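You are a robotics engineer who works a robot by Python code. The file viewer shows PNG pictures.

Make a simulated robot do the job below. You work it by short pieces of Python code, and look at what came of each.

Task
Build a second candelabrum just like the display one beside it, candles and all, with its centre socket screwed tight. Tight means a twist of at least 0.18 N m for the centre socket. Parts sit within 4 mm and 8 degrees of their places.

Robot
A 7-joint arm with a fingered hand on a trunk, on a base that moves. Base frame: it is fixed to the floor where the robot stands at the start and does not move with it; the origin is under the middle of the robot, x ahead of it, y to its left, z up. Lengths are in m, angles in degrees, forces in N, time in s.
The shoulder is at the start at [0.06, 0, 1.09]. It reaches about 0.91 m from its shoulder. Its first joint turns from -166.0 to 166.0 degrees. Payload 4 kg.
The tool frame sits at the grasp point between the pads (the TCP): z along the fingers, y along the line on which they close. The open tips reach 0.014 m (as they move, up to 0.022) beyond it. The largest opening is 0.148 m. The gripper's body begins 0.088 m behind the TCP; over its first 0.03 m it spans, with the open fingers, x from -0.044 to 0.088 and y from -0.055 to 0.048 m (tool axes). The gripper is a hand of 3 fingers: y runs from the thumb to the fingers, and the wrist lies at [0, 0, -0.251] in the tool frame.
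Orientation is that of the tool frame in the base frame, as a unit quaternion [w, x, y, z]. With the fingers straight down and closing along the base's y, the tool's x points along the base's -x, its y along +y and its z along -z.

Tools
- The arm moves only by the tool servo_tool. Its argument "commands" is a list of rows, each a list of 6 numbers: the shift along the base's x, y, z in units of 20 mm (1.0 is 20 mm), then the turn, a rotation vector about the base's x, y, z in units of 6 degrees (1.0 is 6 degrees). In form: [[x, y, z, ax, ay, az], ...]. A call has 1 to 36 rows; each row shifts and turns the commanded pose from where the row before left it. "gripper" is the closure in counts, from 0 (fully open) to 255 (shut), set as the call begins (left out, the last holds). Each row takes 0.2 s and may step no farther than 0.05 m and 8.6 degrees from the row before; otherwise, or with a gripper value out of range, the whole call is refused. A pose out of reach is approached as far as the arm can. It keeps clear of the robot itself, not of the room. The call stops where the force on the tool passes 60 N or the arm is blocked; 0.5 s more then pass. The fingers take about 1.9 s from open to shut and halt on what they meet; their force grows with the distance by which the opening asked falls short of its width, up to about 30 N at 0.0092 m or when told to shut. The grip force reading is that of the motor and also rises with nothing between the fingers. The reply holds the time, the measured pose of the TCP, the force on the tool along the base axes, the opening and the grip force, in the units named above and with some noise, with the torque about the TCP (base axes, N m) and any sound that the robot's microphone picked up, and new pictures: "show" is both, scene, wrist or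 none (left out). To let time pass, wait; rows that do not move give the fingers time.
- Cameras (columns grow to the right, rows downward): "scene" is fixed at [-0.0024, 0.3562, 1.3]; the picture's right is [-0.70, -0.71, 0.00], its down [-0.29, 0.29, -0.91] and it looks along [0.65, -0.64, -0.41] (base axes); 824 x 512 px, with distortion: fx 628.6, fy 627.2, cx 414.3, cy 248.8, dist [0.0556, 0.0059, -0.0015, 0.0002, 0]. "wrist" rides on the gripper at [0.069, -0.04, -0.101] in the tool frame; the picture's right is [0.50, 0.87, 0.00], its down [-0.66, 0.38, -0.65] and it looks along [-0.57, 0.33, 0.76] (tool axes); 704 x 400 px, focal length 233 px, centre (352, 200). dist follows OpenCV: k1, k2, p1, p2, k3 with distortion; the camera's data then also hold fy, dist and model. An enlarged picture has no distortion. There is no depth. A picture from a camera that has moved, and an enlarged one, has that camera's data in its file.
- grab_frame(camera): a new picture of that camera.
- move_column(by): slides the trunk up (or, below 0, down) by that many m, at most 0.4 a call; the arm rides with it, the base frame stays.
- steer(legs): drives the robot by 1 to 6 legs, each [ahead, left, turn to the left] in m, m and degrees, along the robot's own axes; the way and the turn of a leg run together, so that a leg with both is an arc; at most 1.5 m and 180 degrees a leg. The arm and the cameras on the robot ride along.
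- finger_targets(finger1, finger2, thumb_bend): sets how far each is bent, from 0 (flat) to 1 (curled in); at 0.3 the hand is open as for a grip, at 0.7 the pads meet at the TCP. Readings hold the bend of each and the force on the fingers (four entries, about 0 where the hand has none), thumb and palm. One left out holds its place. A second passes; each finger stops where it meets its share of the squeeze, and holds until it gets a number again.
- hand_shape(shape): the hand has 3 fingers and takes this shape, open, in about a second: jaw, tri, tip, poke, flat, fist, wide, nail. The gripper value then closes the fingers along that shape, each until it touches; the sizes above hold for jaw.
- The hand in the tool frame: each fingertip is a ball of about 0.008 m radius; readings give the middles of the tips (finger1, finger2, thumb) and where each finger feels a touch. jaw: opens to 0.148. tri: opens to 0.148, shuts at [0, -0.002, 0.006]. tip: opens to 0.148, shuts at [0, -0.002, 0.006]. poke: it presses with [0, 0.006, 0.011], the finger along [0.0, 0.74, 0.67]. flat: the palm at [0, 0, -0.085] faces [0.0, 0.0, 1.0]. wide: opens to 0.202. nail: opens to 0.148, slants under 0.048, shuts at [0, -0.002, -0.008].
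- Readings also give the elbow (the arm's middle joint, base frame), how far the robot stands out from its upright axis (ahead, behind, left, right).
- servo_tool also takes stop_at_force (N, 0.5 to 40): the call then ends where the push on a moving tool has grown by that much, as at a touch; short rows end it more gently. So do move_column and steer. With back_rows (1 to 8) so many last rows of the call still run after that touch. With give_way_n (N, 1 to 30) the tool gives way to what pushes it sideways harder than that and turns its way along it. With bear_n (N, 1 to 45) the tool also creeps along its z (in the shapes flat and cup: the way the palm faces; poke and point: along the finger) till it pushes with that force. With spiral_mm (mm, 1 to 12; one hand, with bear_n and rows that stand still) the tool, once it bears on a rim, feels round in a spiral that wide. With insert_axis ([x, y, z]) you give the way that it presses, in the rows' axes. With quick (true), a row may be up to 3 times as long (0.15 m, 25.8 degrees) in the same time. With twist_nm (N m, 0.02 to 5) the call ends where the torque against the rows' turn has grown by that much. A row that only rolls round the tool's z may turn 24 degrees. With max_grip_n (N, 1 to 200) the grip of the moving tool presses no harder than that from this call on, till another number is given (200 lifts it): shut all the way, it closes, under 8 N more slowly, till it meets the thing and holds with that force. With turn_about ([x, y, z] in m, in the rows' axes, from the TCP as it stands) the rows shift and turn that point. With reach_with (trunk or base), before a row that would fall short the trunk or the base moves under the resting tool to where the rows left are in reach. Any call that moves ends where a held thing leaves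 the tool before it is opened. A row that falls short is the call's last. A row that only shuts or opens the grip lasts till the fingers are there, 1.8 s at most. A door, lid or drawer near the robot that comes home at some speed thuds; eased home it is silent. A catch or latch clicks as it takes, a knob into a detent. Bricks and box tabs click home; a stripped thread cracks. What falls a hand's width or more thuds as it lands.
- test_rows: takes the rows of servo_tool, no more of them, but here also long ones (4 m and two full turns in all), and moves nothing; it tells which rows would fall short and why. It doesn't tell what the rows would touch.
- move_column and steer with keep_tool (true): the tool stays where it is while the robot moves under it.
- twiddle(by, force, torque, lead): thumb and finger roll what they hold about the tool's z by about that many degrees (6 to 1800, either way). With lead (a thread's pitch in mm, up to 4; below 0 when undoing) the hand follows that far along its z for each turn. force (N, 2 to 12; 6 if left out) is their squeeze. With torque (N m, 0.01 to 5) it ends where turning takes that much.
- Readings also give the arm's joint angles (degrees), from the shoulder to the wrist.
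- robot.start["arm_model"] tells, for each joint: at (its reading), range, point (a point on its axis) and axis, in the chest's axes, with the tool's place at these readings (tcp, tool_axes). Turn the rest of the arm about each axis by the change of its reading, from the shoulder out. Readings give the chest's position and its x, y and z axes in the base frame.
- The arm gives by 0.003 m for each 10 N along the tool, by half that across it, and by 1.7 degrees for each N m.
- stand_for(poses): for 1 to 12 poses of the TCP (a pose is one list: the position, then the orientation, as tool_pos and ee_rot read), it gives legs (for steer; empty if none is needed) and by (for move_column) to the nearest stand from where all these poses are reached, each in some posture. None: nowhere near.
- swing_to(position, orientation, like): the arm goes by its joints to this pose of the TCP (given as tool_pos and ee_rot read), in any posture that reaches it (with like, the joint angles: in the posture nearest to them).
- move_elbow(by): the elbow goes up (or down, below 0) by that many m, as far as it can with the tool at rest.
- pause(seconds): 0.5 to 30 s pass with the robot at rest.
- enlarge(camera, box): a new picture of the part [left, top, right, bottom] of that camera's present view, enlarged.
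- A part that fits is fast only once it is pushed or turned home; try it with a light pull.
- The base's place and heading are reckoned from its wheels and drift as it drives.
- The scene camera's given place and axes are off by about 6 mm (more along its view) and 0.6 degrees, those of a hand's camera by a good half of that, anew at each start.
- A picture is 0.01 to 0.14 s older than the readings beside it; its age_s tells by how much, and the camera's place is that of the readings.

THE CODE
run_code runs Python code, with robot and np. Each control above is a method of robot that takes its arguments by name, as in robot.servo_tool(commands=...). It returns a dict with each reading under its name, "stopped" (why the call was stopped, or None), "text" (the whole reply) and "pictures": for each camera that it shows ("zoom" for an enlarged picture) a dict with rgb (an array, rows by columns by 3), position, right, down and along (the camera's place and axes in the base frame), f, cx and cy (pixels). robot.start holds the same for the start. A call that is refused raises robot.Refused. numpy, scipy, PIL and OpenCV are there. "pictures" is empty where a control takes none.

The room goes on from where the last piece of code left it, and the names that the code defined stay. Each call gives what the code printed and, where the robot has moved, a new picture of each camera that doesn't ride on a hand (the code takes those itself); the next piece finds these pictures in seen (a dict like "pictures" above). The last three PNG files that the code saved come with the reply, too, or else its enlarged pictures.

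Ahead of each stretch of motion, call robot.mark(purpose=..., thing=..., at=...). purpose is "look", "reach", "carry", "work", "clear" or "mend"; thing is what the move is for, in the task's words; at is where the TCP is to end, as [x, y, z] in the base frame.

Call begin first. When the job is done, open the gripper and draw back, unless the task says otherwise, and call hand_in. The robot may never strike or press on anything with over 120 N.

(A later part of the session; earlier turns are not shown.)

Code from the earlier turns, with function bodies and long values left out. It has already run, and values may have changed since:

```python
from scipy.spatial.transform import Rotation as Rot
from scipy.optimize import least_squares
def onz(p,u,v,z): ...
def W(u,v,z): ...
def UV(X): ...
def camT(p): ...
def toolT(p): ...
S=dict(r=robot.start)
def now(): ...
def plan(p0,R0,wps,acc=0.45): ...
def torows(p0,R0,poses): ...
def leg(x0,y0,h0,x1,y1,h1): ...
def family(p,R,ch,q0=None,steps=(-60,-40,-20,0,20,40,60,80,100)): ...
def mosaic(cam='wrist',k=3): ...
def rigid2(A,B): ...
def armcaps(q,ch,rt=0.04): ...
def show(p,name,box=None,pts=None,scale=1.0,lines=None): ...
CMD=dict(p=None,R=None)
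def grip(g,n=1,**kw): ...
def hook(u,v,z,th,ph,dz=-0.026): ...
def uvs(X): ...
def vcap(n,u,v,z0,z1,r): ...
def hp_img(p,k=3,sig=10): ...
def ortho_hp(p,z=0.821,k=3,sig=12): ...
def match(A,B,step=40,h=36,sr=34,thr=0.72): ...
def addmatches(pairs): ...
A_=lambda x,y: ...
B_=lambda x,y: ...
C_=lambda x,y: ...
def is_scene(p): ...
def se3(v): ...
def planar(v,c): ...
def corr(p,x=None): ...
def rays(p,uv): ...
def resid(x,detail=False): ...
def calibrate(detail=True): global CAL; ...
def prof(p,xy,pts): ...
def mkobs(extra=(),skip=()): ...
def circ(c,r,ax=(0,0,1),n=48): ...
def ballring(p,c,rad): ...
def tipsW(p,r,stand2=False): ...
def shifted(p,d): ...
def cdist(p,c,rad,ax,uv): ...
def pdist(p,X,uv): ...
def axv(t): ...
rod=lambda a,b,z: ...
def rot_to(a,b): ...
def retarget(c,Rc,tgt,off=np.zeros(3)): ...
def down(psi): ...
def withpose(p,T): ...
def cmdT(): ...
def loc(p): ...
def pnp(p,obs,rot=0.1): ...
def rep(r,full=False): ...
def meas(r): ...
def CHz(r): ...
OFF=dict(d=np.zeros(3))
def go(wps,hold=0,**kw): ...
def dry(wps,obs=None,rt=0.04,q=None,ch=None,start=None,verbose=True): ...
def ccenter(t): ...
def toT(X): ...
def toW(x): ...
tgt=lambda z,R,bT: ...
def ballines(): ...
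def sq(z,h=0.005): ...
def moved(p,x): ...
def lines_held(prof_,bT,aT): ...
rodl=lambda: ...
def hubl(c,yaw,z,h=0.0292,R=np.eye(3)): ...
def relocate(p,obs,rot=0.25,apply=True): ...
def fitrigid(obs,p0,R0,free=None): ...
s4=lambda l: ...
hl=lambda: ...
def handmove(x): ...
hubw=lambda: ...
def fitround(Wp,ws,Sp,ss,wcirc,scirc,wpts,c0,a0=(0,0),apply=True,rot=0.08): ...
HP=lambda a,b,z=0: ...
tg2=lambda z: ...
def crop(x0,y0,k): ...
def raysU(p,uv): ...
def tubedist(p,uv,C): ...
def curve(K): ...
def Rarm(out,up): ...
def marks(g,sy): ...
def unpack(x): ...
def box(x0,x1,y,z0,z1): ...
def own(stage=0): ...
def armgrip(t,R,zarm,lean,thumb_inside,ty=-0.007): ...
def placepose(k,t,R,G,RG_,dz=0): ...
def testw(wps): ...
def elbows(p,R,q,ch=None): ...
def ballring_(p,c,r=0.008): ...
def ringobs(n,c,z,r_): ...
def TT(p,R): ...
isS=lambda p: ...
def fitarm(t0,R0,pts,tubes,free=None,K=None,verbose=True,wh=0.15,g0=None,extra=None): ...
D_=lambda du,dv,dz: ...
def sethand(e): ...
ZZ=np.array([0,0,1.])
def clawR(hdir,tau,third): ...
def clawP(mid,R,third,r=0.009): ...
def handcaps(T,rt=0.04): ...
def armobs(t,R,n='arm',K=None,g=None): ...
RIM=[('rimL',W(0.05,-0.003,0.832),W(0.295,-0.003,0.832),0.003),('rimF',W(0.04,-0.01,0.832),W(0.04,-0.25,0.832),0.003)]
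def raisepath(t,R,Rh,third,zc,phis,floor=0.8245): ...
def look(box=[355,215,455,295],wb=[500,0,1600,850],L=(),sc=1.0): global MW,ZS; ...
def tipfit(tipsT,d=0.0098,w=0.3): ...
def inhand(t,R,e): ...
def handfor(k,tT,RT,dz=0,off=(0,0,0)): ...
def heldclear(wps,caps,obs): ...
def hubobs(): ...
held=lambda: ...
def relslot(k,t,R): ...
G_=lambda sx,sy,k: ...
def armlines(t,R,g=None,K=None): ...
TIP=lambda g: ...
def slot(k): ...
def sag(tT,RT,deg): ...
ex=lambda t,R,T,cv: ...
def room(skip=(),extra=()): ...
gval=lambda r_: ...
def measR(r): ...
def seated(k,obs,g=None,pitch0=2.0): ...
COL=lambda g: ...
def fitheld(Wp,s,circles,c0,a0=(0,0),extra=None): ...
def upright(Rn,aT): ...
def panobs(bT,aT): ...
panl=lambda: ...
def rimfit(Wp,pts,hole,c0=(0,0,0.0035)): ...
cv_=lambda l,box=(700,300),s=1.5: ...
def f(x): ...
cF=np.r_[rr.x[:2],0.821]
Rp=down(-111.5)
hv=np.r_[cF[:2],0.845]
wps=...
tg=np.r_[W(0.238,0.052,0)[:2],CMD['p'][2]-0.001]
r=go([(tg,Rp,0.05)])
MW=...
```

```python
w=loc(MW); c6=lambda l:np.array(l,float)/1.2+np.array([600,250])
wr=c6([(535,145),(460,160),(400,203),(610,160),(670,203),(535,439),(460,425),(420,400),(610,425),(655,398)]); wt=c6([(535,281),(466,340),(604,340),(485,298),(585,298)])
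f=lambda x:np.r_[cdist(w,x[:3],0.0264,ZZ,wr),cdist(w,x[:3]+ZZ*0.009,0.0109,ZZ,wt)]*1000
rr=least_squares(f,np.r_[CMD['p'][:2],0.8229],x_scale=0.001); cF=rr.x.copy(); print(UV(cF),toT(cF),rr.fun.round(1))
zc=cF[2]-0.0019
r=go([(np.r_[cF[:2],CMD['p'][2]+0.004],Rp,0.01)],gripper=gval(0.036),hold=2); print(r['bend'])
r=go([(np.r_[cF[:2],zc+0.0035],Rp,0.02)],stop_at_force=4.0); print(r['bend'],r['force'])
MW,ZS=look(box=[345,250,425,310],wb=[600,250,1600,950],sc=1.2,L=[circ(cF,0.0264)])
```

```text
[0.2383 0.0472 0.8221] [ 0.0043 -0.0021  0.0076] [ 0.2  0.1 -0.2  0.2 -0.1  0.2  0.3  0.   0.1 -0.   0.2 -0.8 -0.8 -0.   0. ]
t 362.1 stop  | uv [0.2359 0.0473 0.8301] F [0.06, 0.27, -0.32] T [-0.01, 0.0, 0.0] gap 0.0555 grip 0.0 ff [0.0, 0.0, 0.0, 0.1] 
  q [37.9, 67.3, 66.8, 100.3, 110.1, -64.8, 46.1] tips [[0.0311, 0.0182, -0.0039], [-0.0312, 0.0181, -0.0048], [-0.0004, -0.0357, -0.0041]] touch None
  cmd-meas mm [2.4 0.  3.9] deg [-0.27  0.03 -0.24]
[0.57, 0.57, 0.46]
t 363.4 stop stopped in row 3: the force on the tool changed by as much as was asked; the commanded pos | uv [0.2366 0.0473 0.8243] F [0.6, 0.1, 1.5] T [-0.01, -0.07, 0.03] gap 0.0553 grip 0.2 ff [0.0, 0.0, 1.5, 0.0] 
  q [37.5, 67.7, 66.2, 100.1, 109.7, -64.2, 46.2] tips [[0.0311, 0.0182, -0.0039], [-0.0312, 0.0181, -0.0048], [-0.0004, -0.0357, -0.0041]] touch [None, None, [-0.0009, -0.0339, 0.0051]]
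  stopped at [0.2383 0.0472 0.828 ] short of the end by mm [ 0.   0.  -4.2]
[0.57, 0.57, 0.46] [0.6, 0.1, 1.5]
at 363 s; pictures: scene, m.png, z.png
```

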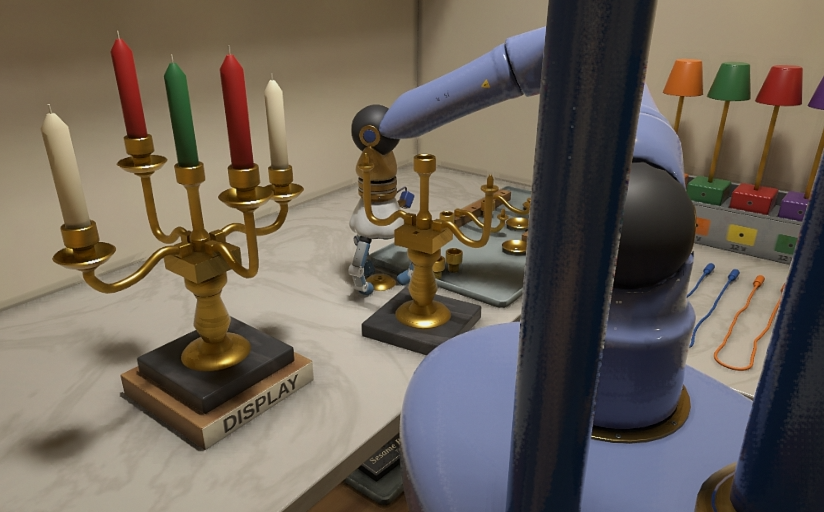

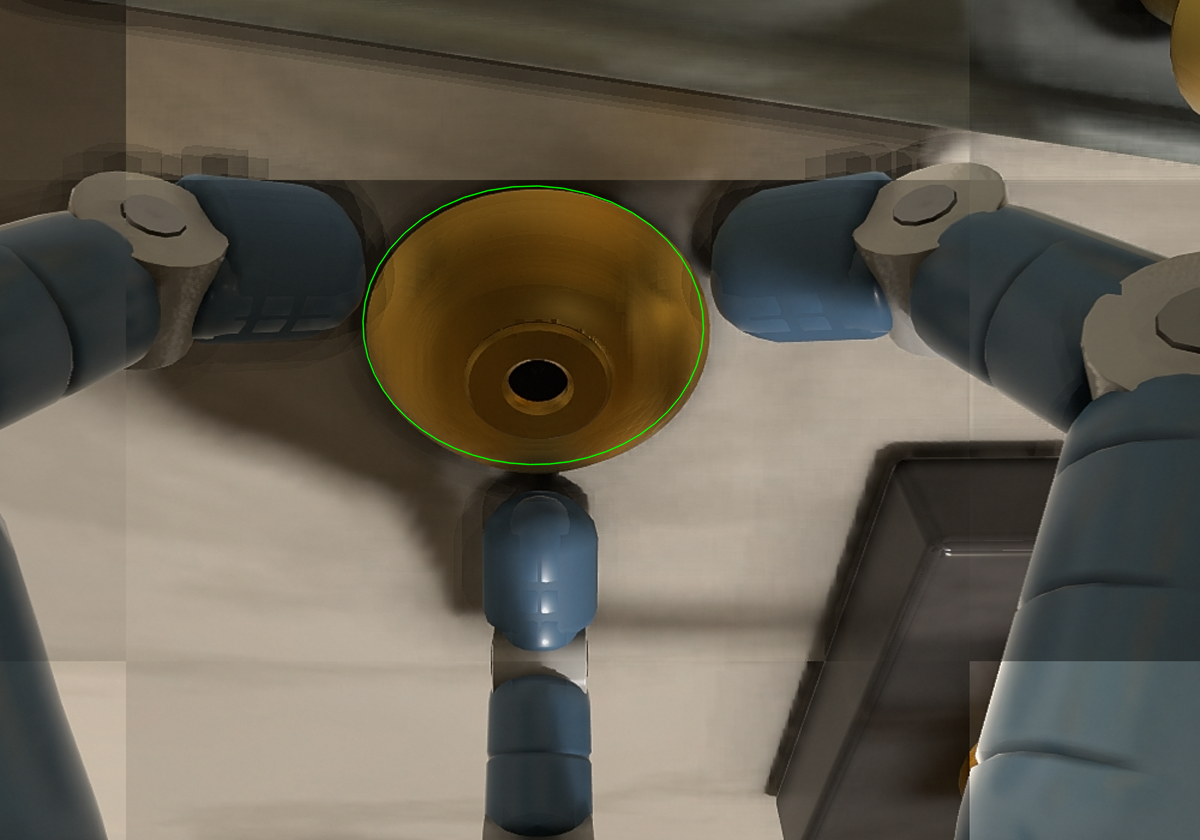

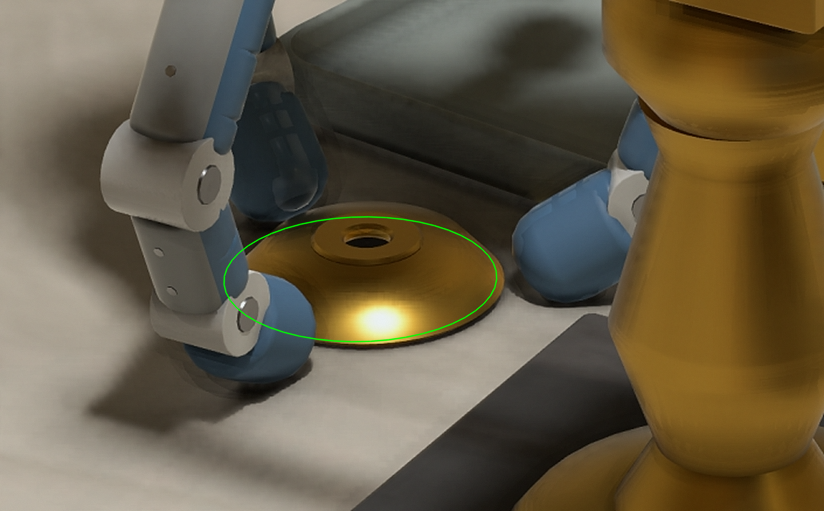

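```python
rv=Rp@np.array([0.6,0,0])/6
r=robot.servo_tool(commands=[[0,0,0,*rv]]+[[0]*6]*3,bear_n=11); rep(r); print(r['bend'],r['force'])
```

```text
t 364.4 stop  | uv [0.2366 0.0482 0.8243] F [1.18, -0.02, 9.92] T [0.06, -0.06, 0.0] gap 0.0549 grip 0.0 ff [2.0, 5.0, 4.8, 0.0] 
  q [37.6, 67.6, 66.0, 100.5, 109.3, -63.6, 46.6] tips [[0.0311, 0.0182, -0.0039], [-0.0312, 0.0181, -0.0048], [-0.0004, -0.0357, -0.0041]] touch [[0.0267, 0.0192, 0.0051], [-0.027, 0.0182, 0.005], [-0.0015, -0.0339, 0.0056]]
[0.57, 0.58, 0.46] [0.6, -0.2, 12.8]
at 364 s; pictures: scene
```

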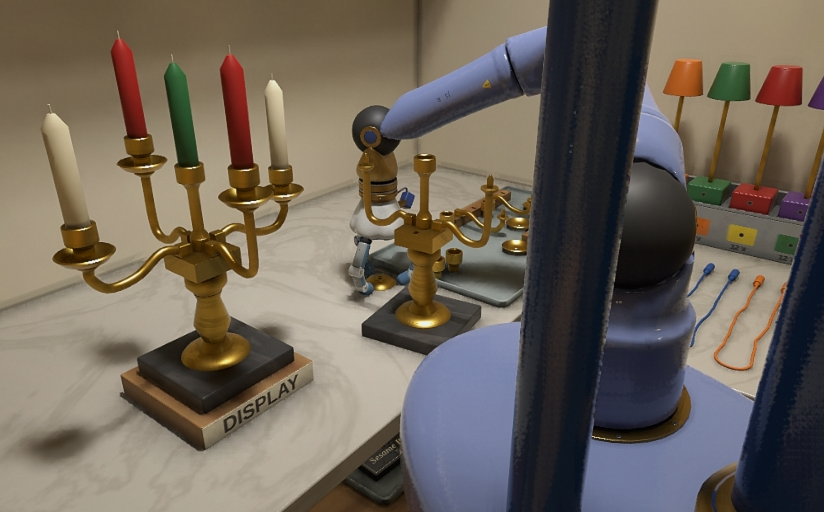

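```python
rv=Rp@np.array([0.5,-0.866,0])*0.35/6
r=robot.servo_tool(commands=[[0,0,0,*rv]]+[[0]*6]*7,gripper=gval(0.024),max_grip_n=7,bear_n=11); rep(r); print(r['bend'],r['force'])
MW,ZS=look(box=[355,258,415,303],wb=[600,250,1600,950],sc=1.2)
```

```text
t 366.3 stop  | uv [0.2365 0.0475 0.8184] F [0.28, -0.41, 7.36] T [-0.03, 0.09, 0.02] gap 0.0436 grip 6.7 ff [10.2, 8.9, 9.5, 0.1] 
  q [37.8, 68.1, 65.6, 100.7, 108.8, -62.8, 46.7] tips [[0.0247, 0.0151, -0.0093], [-0.0249, 0.0151, -0.0091], [0.0, -0.0301, -0.008]] touch [[0.021, 0.0119, -0.0018], [-0.0212, 0.0121, -0.0018], [0.0021, -0.0252, -0.0027]]
[0.63, 0.63, 0.51] [-0.4, -0.3, 9.1]
at 366 s; pictures: scene, m.png, z.png
```

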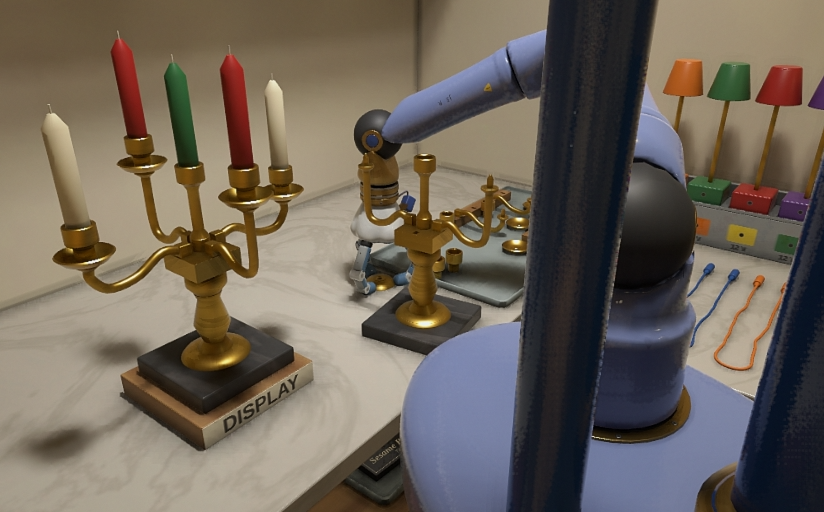

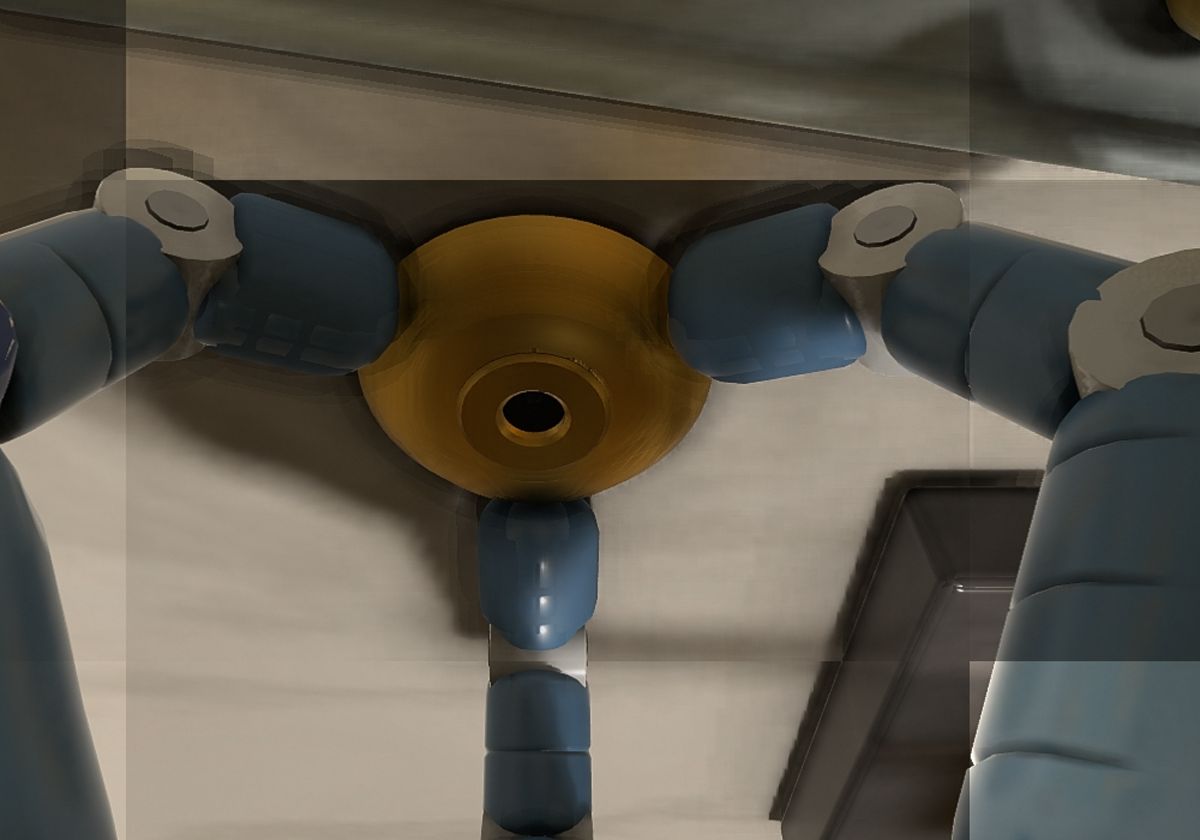

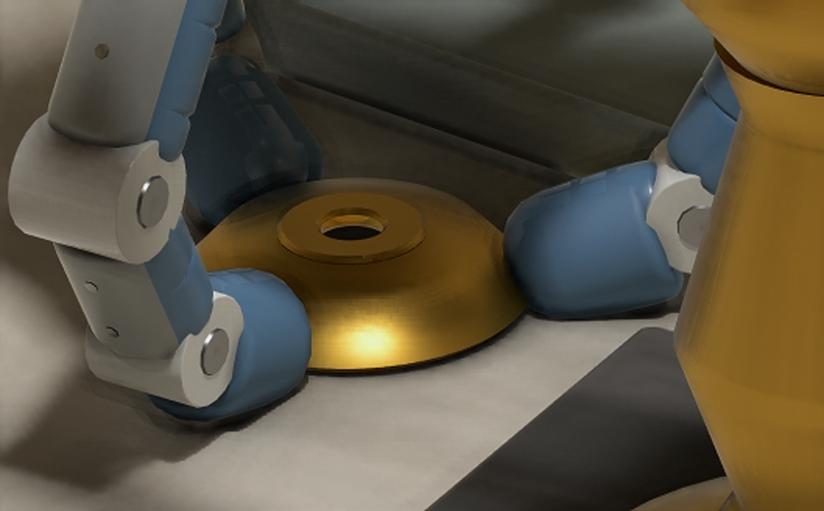

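```python
OFF['d']=np.array([0.0021,-0.0006,0.0028])
CMD['R']=Rot.from_rotvec(np.radians(Rp@np.array([0.775,-0.303,0]))).as_matrix()@Rp
CMD['p']=meas(S['r'])+OFF['d']+np.array([0,0,-0.003])
r=go([(CMD['p']+np.array([0,0,0.014]),CMD['R'],0.035)],hold=1); print(r['bend'])
MW,ZS=look(box=[355,253,415,298],wb=[600,250,1600,950],sc=1.2)
```

```text
t 367.3 stop  | uv [0.2362 0.0478 0.8286] F [0.1, -0.1, -0.1] T [-0.04, 0.02, 0.03] gap 0.0427 grip 7.5 ff [5.2, 4.7, 6.3, 0.0] 
  q [38.2, 67.1, 66.4, 100.9, 109.9, -63.4, 46.3] tips [[0.0247, 0.0151, -0.0093], [-0.0249, 0.0151, -0.0091], [0.0, -0.0301, -0.008]] touch [[0.0216, 0.0117, -0.0033], [-0.0215, 0.01, -0.0028], [0.0021, -0.0248, -0.0022]]
  cmd-meas mm [ 2.5 -0.2  4. ] deg [-0.09 -0.04 -0.25]
[0.63, 0.63, 0.51]
at 367 s; pictures: scene, m.png, z.png
```

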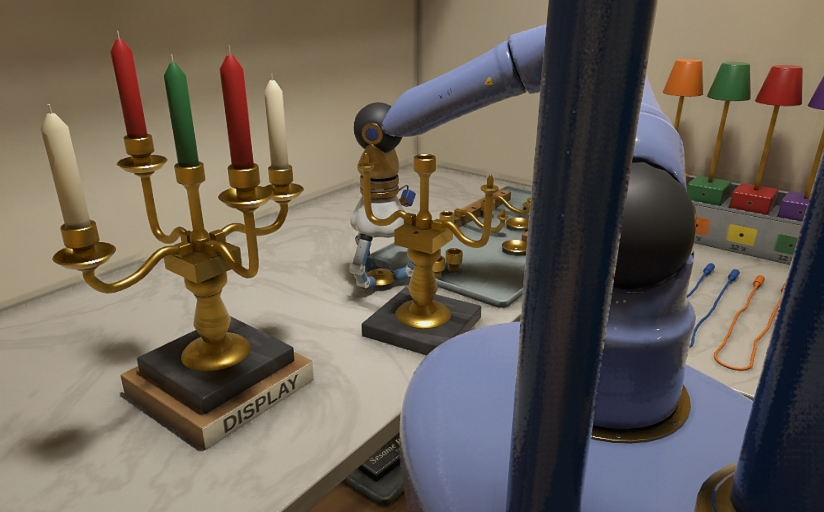

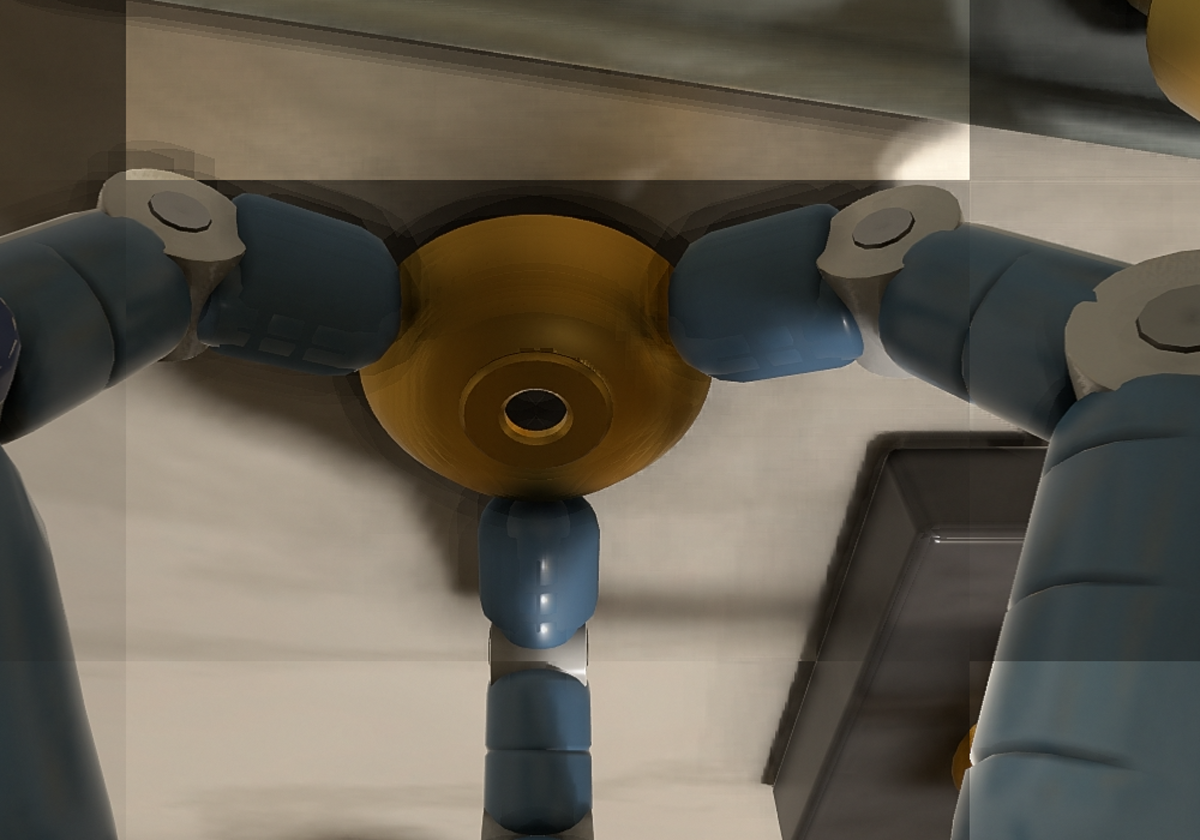

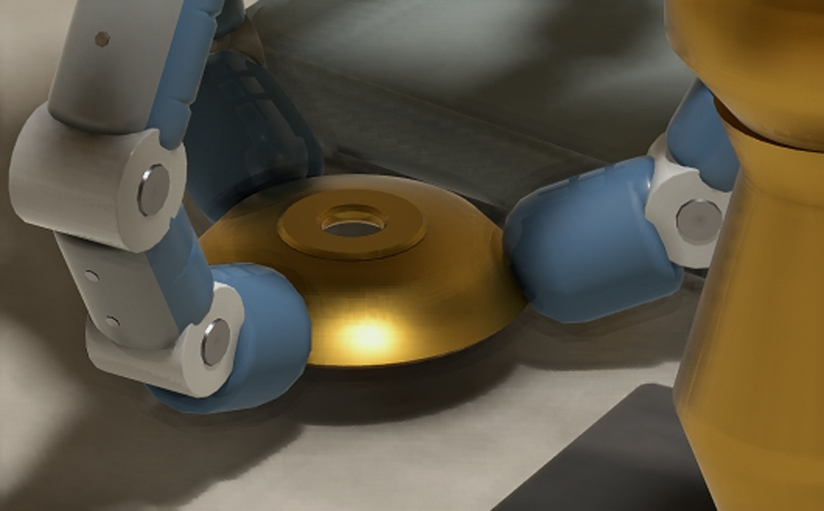

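```python
w=withpose(MW,np.eye(4))
wr=c6([(535,214),(450,230),(620,232),(359,378),(711,380),(375,418),(695,420),(430,468),(640,468),(480,492),(590,492)]); wt=c6([(535,350),(460,412),(613,412),(480,370),(592,370)])
f=lambda x:np.r_[cdist(w,x[:3],0.0264,-axv(x[3:]),wr),cdist(w,x[:3]-axv(x[3:])*0.009,0.0109,-axv(x[3:]),wt),x[3:]*0.003]*1000
rr=least_squares(f,np.r_[0,0,-0.0025,0,0],x_scale=0.001); print(rr.x[:3].round(4),np.degrees(rr.x[3:]).round(1),rr.fun.round(1))
cT=rr.x[:3]+np.array([0,0,0.0017])
print([(o[0],UV(o[1]).round(4),UV(o[2]).round(4),o[3]) for o in RIM])
eU=D_(1,0,0); eV=D_(0,1,0)
tiltU=lambda a:Rot.from_rotvec(np.radians(a)*(-eV)).as_matrix()   # +u side up
R0=down(-81.55); TH=22.5; Rl=tiltU(TH)@R0; print('thumb dir',UV(Rl@np.array([0,-1.,0])+W(0,0,0)))
def leanpose(urim,zr=0.835,zf=0.8237,v=-0.08):
    d=(zr-zf)/np.sin(np.radians(TH)); s=tiltU(TH)@eU
    c=W(urim,v,zr)-s*(d-0.0247); return c-Rl@cT,c
pl,cl=leanpose(0.302)
wps=[(CMD['p']+D_(0.003,-0.005,0.03),Rp,0.08,0.015),(pl+np.array([0,0,0.03]),Rl,0.12,0.015),(pl+np.array([0,0,0.014]),Rl,0.05)]
dry(wps,room(),rt=0.04); print(UV(pl))
```

```text
[-0.0001  0.0005 -0.0017] [-0.8 -0.1] [-0.1  0.1 -0.2  0.1  0.1  0.1  0.2 -0.3 -0.3  0.2  0.2  0.2 -0.1  0.  -0.  -0.  -0.  -0. ]
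[('rimL', array([ 0.05 , -0.003,  0.832]), array([ 0.295, -0.003,  0.832]), 0.003), ('rimF', array([ 0.04 , -0.01 ,  0.832]), array([ 0.04 , -0.25 ,  0.832]), 0.003)]
thumb dir [0.9139 0.1469 0.3785]
rows 14 ikerr 0.0000 clear 0.0138 ('f1m', 'sA') q_end [ 51.  76.  73.  91. 101. -51.   0.] elbow [-0.112 -0.084  1.164] margin [113.  42.  73.  48.  51.  48. 127.] maxstep 5.0
 test: every row is in reach
[ 0.298  -0.08    0.8334]
at 367 s; pictures: scene
```

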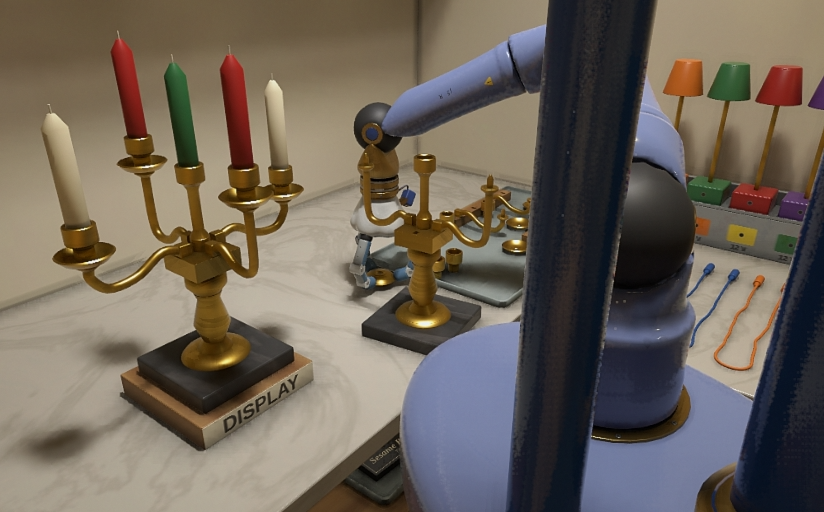

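```python
R0=down(-90); Rl=tiltU(TH)@R0; pl,cl=leanpose(0.302)
wps=[(CMD['p']+D_(0.006,-0.005,0.028),Rp,0.08,0.015),(pl+np.array([0,0,0.03]),Rl,0.12,0.015),(pl+np.array([0,0,0.014]),Rl,0.05)]
dry(wps,room(),rt=0.04)
robot.mark(purpose='mend',thing='upside-down drip pan, leaned on the tray rim',at=[float(x) for x in pl])
r=go(wps)
RL=[np.array([W(0.303,0,0.835),W(0.303,-0.2,0.835)]),np.array([W(0.301,0,0.8237),W(0.301,-0.2,0.8237)]),circ(toW(cT),0.0247,Rl[:,2])]
MW,ZS=look(box=[345,205,445,280],wb=[400,50,1800,1000],sc=0.9,L=RL)
```

```text
rows 13 ikerr 0.0000 clear 0.0154 ('f1m', 'sA') q_end [ 51.  75.  72.  91. 102. -50.   9.] elbow [-0.111 -0.083  1.167] margin [113.  43.  74.  48.  51.  48. 127.] maxstep 5.0
 test: every row is in reach
t 370.2 stop  | uv [ 0.2968 -0.0784  0.8438] F [-0.2, 0.6, -0.5] T [0.0, 0.01, 0.03] gap 0.0427 grip 6.8 ff [5.7, 4.7, 9.2, 0.1] 
  q [50.6, 74.7, 71.2, 91.8, 101.7, -49.1, 9.4] tips [[0.0259, 0.0134, -0.0081], [-0.0242, 0.0144, -0.0089], [0.0, -0.0301, -0.008]] touch [[0.0217, 0.0101, -0.0024], [-0.0212, 0.0096, -0.0016], [0.0005, -0.0251, -0.0029]]
  cmd-meas mm [ 2.3 -1.7  4.1] deg [-0.09 -0.04 -0.17]
at 370 s; pictures: scene, m.png, z.png
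```

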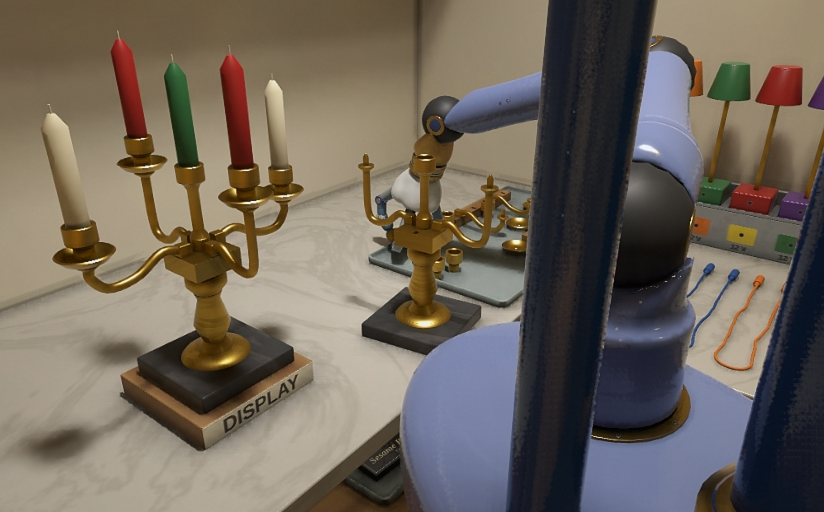

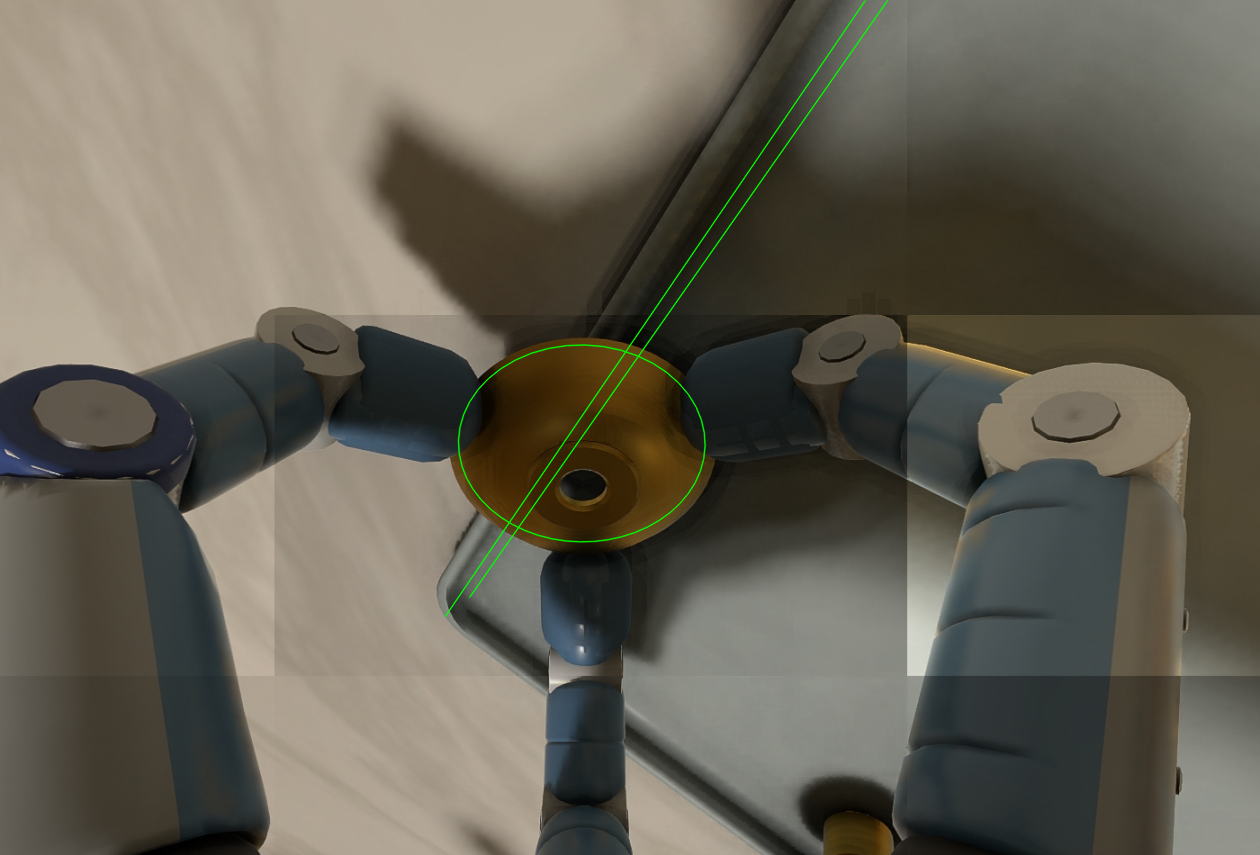

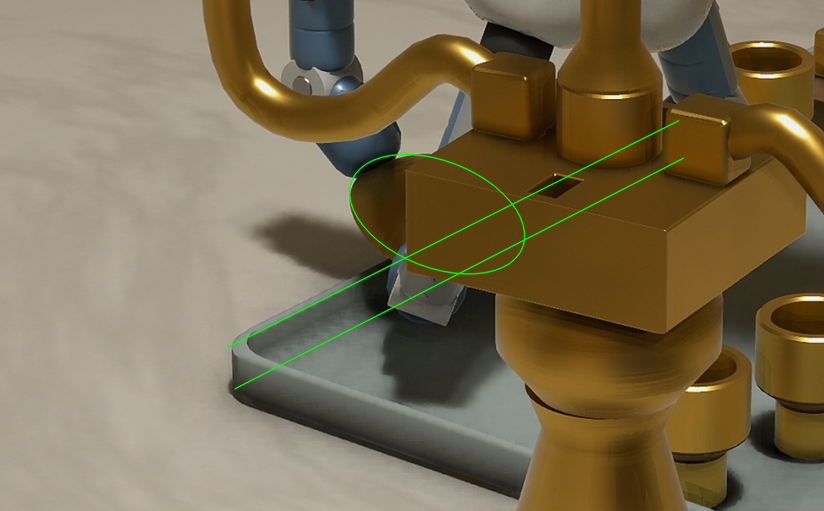

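```python
w=loc(MW); c9=lambda l:np.array(l,float)/0.9+np.array([400,50])
for z in (0.833,0.835,0.837):
    print(z,'wrist outer',[UV(onz(w,*p,z))[:2].round(4) for p in c9([(795,0),(700,153),(590,335),(470,520)])])
    print(z,'scene outer',[UV(onz(ZS,*p,z))[:2].round(4) for p in [(243,331),(310,297),(383,260)]],'left rim',[UV(onz(ZS,*p,z))[:2].round(4) for p in [(300,378),(500,450)]])
print('scene foot',[UV(onz(ZS,*p,0.821))[:2].round(4) for p in [(260,409),(500,497)]])
zw=loc(robot.enlarge(camera='wrist',box=[330,20,470,150])['pictures']['zoom']); zw['rgb']=np.clip((zw['rgb']/255.)**0.55*255,0,255)
show(zw,'m.png',scale=1.6,lines=[np.array([W(u,0,0.835),W(u,-0.2,0.835)]) for u in (0.305,0.310,0.315)])
```

```text
0.833 wrist outer [array([ 0.3119, -0.158 ]), array([ 0.3118, -0.1343]), array([ 0.3112, -0.0958]), array([ 0.312 , -0.0344])]
0.833 scene outer [array([ 0.3094, -0.0133]), array([ 0.3096, -0.0407]), array([ 0.3098, -0.0717])] left rim [array([ 0.2791, -0.0004]), array([0.2135, 0.0011])]
0.835 wrist outer [array([ 0.3116, -0.1579]), array([ 0.3115, -0.1346]), array([ 0.3109, -0.0966]), array([ 0.3117, -0.0363])]
0.835 scene outer [array([ 0.3065, -0.01  ]), array([ 0.3067, -0.0373]), array([ 0.3069, -0.0681])] left rim [array([0.2764, 0.0028]), array([0.211 , 0.0044])]
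0.837 wrist outer [array([ 0.3113, -0.1577]), array([ 0.3112, -0.1348]), array([ 0.3106, -0.0975]), array([ 0.3114, -0.0382])]
0.837 scene outer [array([ 0.3036, -0.0067]), array([ 0.3038, -0.0339]), array([ 0.304 , -0.0646])] left rim [array([0.2736, 0.006 ]), array([0.2086, 0.0076])]
scene foot [array([0.2918, 0.0009]), array([0.2124, 0.0026])]
at 370 s; pictures: m.png
```

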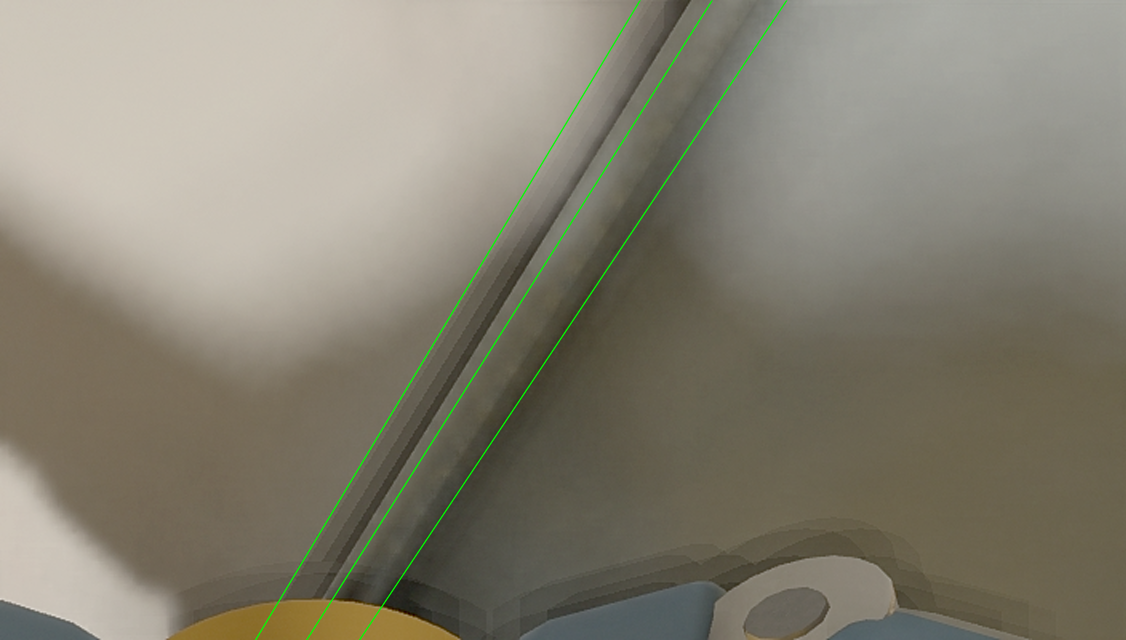

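```python
TH=19; Rl=tiltU(TH)@R0; pl,cl=leanpose(0.3072,zr=0.833); print(UV(pl),UV(cl))
r=go([(pl+np.array([0,0,0.008]),Rl,0.04,0.003),(pl+np.array([0,0,-0.003]),Rl,0.012)],stop_at_force=1.5); print(r['force'])
RL=[np.array([W(u,0,0.833),W(u,-0.2,0.833)]) for u in (0.3072,0.3113)]+[circ(toW(cT),0.0247,Rl[:,2])]
MW,ZS=look(box=[365,225,425,270],wb=[600,250,1600,950],sc=1.2,L=RL)
```

```text
[ 0.304  -0.0801  0.8319] [ 0.3035 -0.08    0.8317]
t 372.1 stop stopped in row 7: the force on the tool changed by as much as was asked; the commanded pos | uv [ 0.3021 -0.0792  0.8321] F [0.8, -0.6, 1.1] T [0.02, -0.02, -0.01] gap 0.0422 grip 4.9 ff [6.2, 3.8, 8.5, 0.0] 
  q [46.8, 75.8, 70.0, 86.9, 103.5, -52.8, 7.5] tips [[0.0244, 0.0147, -0.0079], [-0.0249, 0.0142, -0.0078], [0.0, -0.0301, -0.008]] touch [[0.0218, 0.0117, -0.0016], [-0.021, 0.0112, -0.0028], [0.0004, -0.024, -0.003]]
  stopped at [ 0.304  -0.0801  0.8353] short of the end by mm [ 0.   0.  -6.4]
[0.8, -0.6, 1.1]
at 372 s; pictures: scene, m.png, z.png
```

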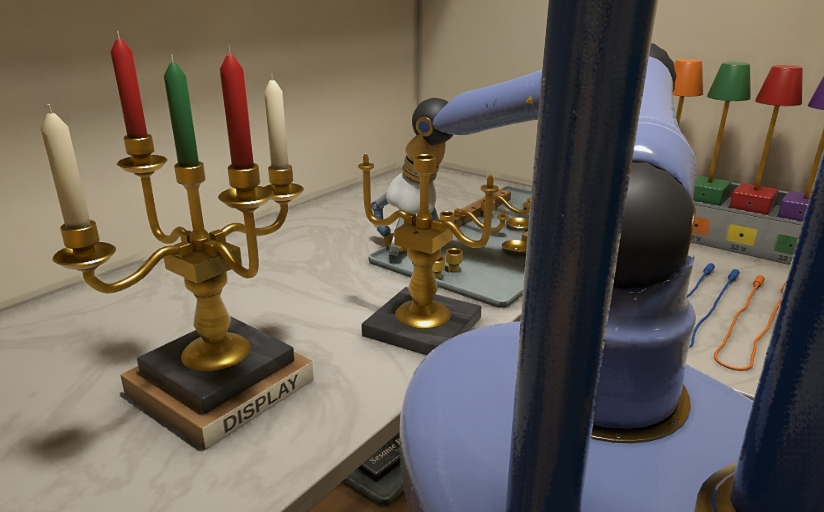

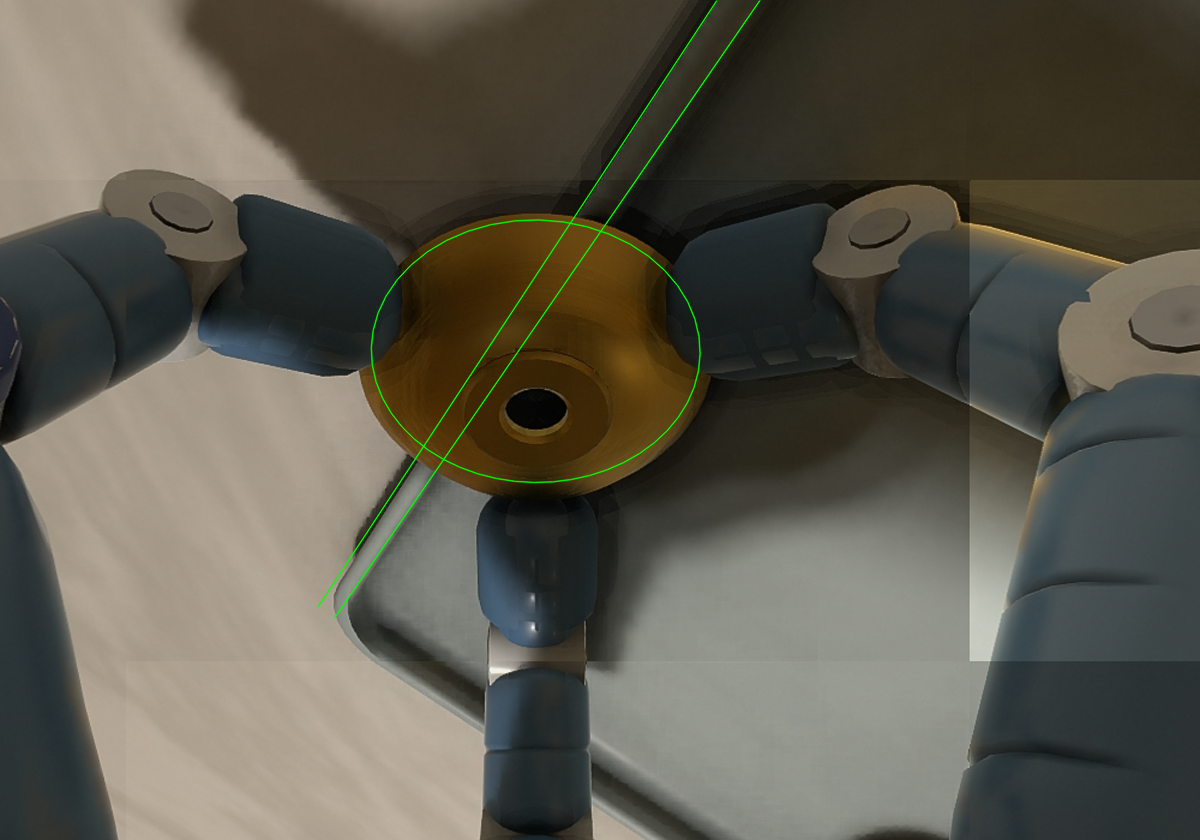

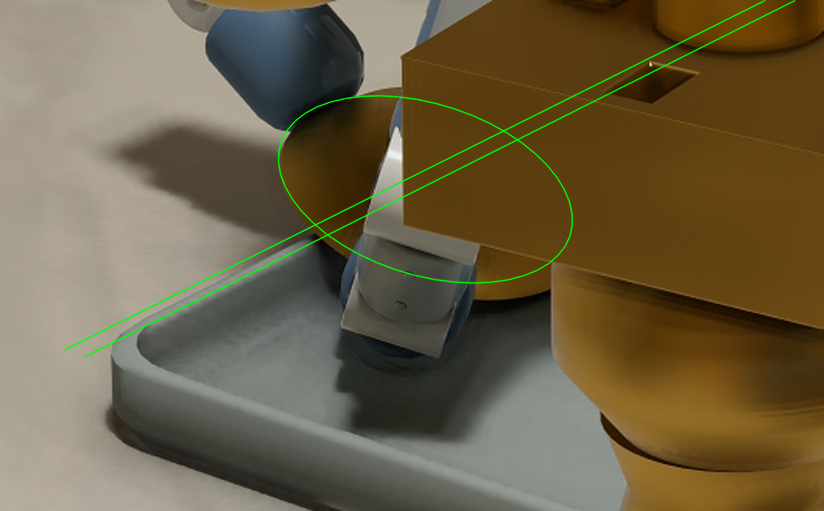

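```python
CMD['p']=CMD['p']+np.array([0,0,-0.0025]); OFF['d']=OFF['d']+np.array([0,0,-0.0025])
cl=toW(cT).copy(); print(UV(cl))
r=robot.servo_tool(commands=[[0]*6]+[[0,0,0.15,0,0,0],[0,0,0.2,0,0,0],[0,0,0.2,0,0,0]]+[[0]*6],gripper=gval(0.044)); rep(r); print(r['bend'])
CMD['p']=CMD['p']+np.array([0,0,0.011])
RL=[np.array([W(u,0,0.833),W(u,-0.2,0.833)]) for u in (0.3072,0.3113)]+[circ(cl-Rl[:,2]*0.0017,0.0264,Rl[:,2])]
MW,ZS=look(box=[365,225,425,270],wb=[600,250,1600,950],sc=1.2,L=RL)
```

```text
[ 0.3035 -0.08    0.8326]
t 375.1 stop  | uv [ 0.3028 -0.0788  0.8484] F [2.0, 0.2, 11.8] T [0.02, 0.32, -0.07] gap 0.0861 grip 0.0 ff [5.2, 6.9, 0.0, 0.1] 
  q [47.0, 74.4, 71.2, 86.6, 105.0, -54.3, 6.8] tips [[0.0497, 0.0284, 0.0066], [-0.0511, 0.0277, 0.0055], [0.0003, -0.0438, 0.0064]] touch [[0.0488, 0.0336, 0.0148], [-0.0513, 0.0332, 0.0143], None]
[0.43, 0.43, 0.51]
at 375 s; pictures: scene, m.png, z.png
```

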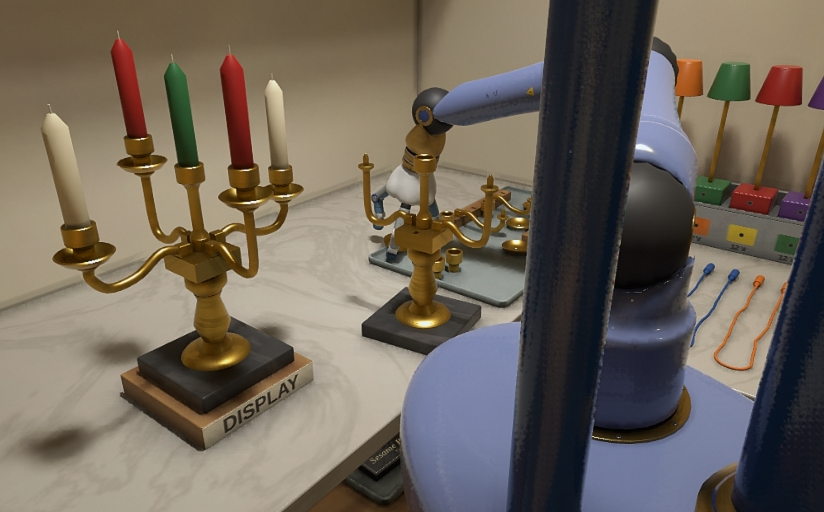

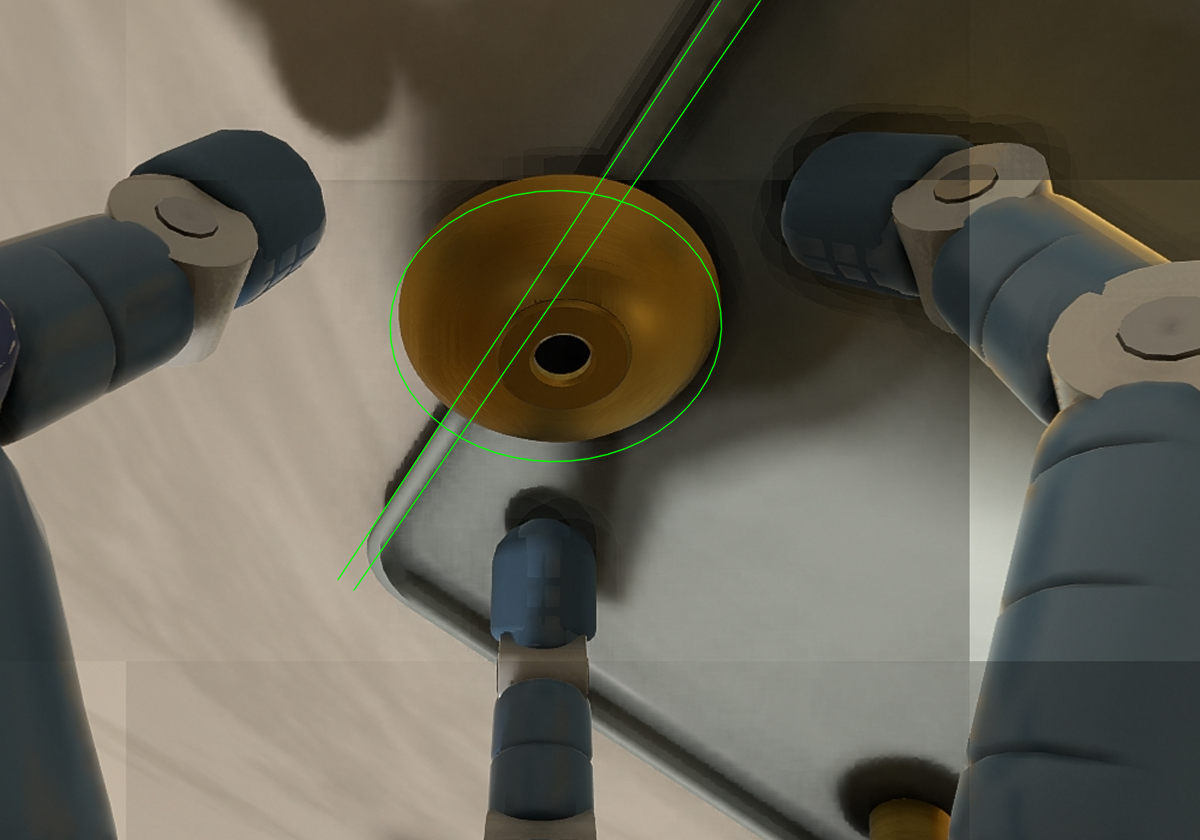

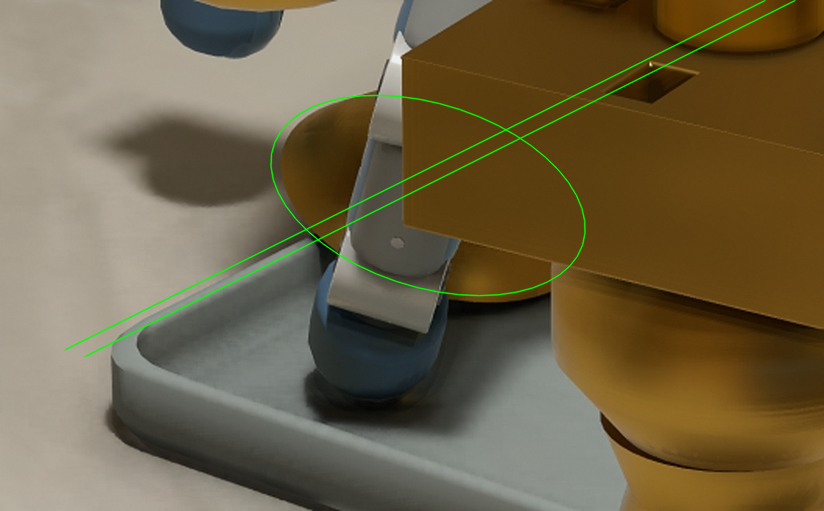

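```python
r=S['r']; m=meas(r); Rm=measR(r)
zf=np.mean([(m+Rm@np.array(t))[2] for t in r['touch'][:2]]); print('floor in measured z',zf,'OFF',OFF)
OFF['d'][2]=0.5*(0.8237-zf)+0.5*OFF['d'][2]
Rf=tiltU(-12)@R0; tb=np.array([0,-0.034,-0.006])
bp=lambda u,z,R=None,v=-0.0805:W(u,v,z)-(Rf if R is None else R)@tb
wps=[(CMD['p']+np.array([0,0,0.022]),tiltU(10)@R0,0.08,0.012),(bp(0.343,0.850),Rf,0.08)]
dry(wps,room(),rt=0.044); dry(wps+[(bp(0.338,0.835),Rf,0.03)],room(),rt=0.034)
r=go(wps,gripper=gval(0.034)); print(r['bend'])
RL=[np.array([W(u,0,0.833),W(u,-0.2,0.833)]) for u in (0.3072,0.3113)]+[circ(cl-Rl[:,2]*0.0017,0.0264,Rl[:,2])]
MW,ZS=look(box=[355,215,425,270],wb=[500,100,1500,800],sc=1.2,L=RL+[circ(toW(r['fingertips'][2]),0.008,eV)])
```

```text
floor in measured z 0.8235591228141133 OFF {'d': array([ 0.0023, -0.001 ,  0.0013])}
rows 13 ikerr 0.0000 clear 0.0005 ('upper', 'A') q_end [ 17.  81.  64.  38. 114. -94. -12.] elbow [0.052 0.017 1.127] margin [118.  37.  76.  36.  50.  21. 160.] maxstep 6.0
 test: every row is in reach
rows 16 ikerr 0.0000 clear 0.0016 ('upper', 'A') q_end [ 18.  82.  64.  41. 113. -92. -10.] elbow [0.046 0.009 1.123] margin [118.  36.  76.  37.  50.  22. 161.] maxstep 6.0
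 test: every row is in reach
t 378.5 stop  | uv [ 0.3063 -0.0799  0.8504] F [0.3, 0.1, 0.2] T [0.01, -0.01, -0.01] gap 0.0517 grip 0.1 ff [0.0, 0.0, 0.0, 0.1] 
  q [17.4, 80.9, 63.8, 39.1, 114.1, -93.1, -11.0] tips [[0.0301, 0.0163, -0.0056], [-0.0289, 0.0175, -0.0065], [0.0005, -0.0338, -0.0049]] touch None
  cmd-meas mm [ 1.9 -0.6  1.2] deg [-0.04  0.07 -0.11]
[0.59, 0.59, 0.48]
at 379 s; pictures: scene, m.png, z.png
```

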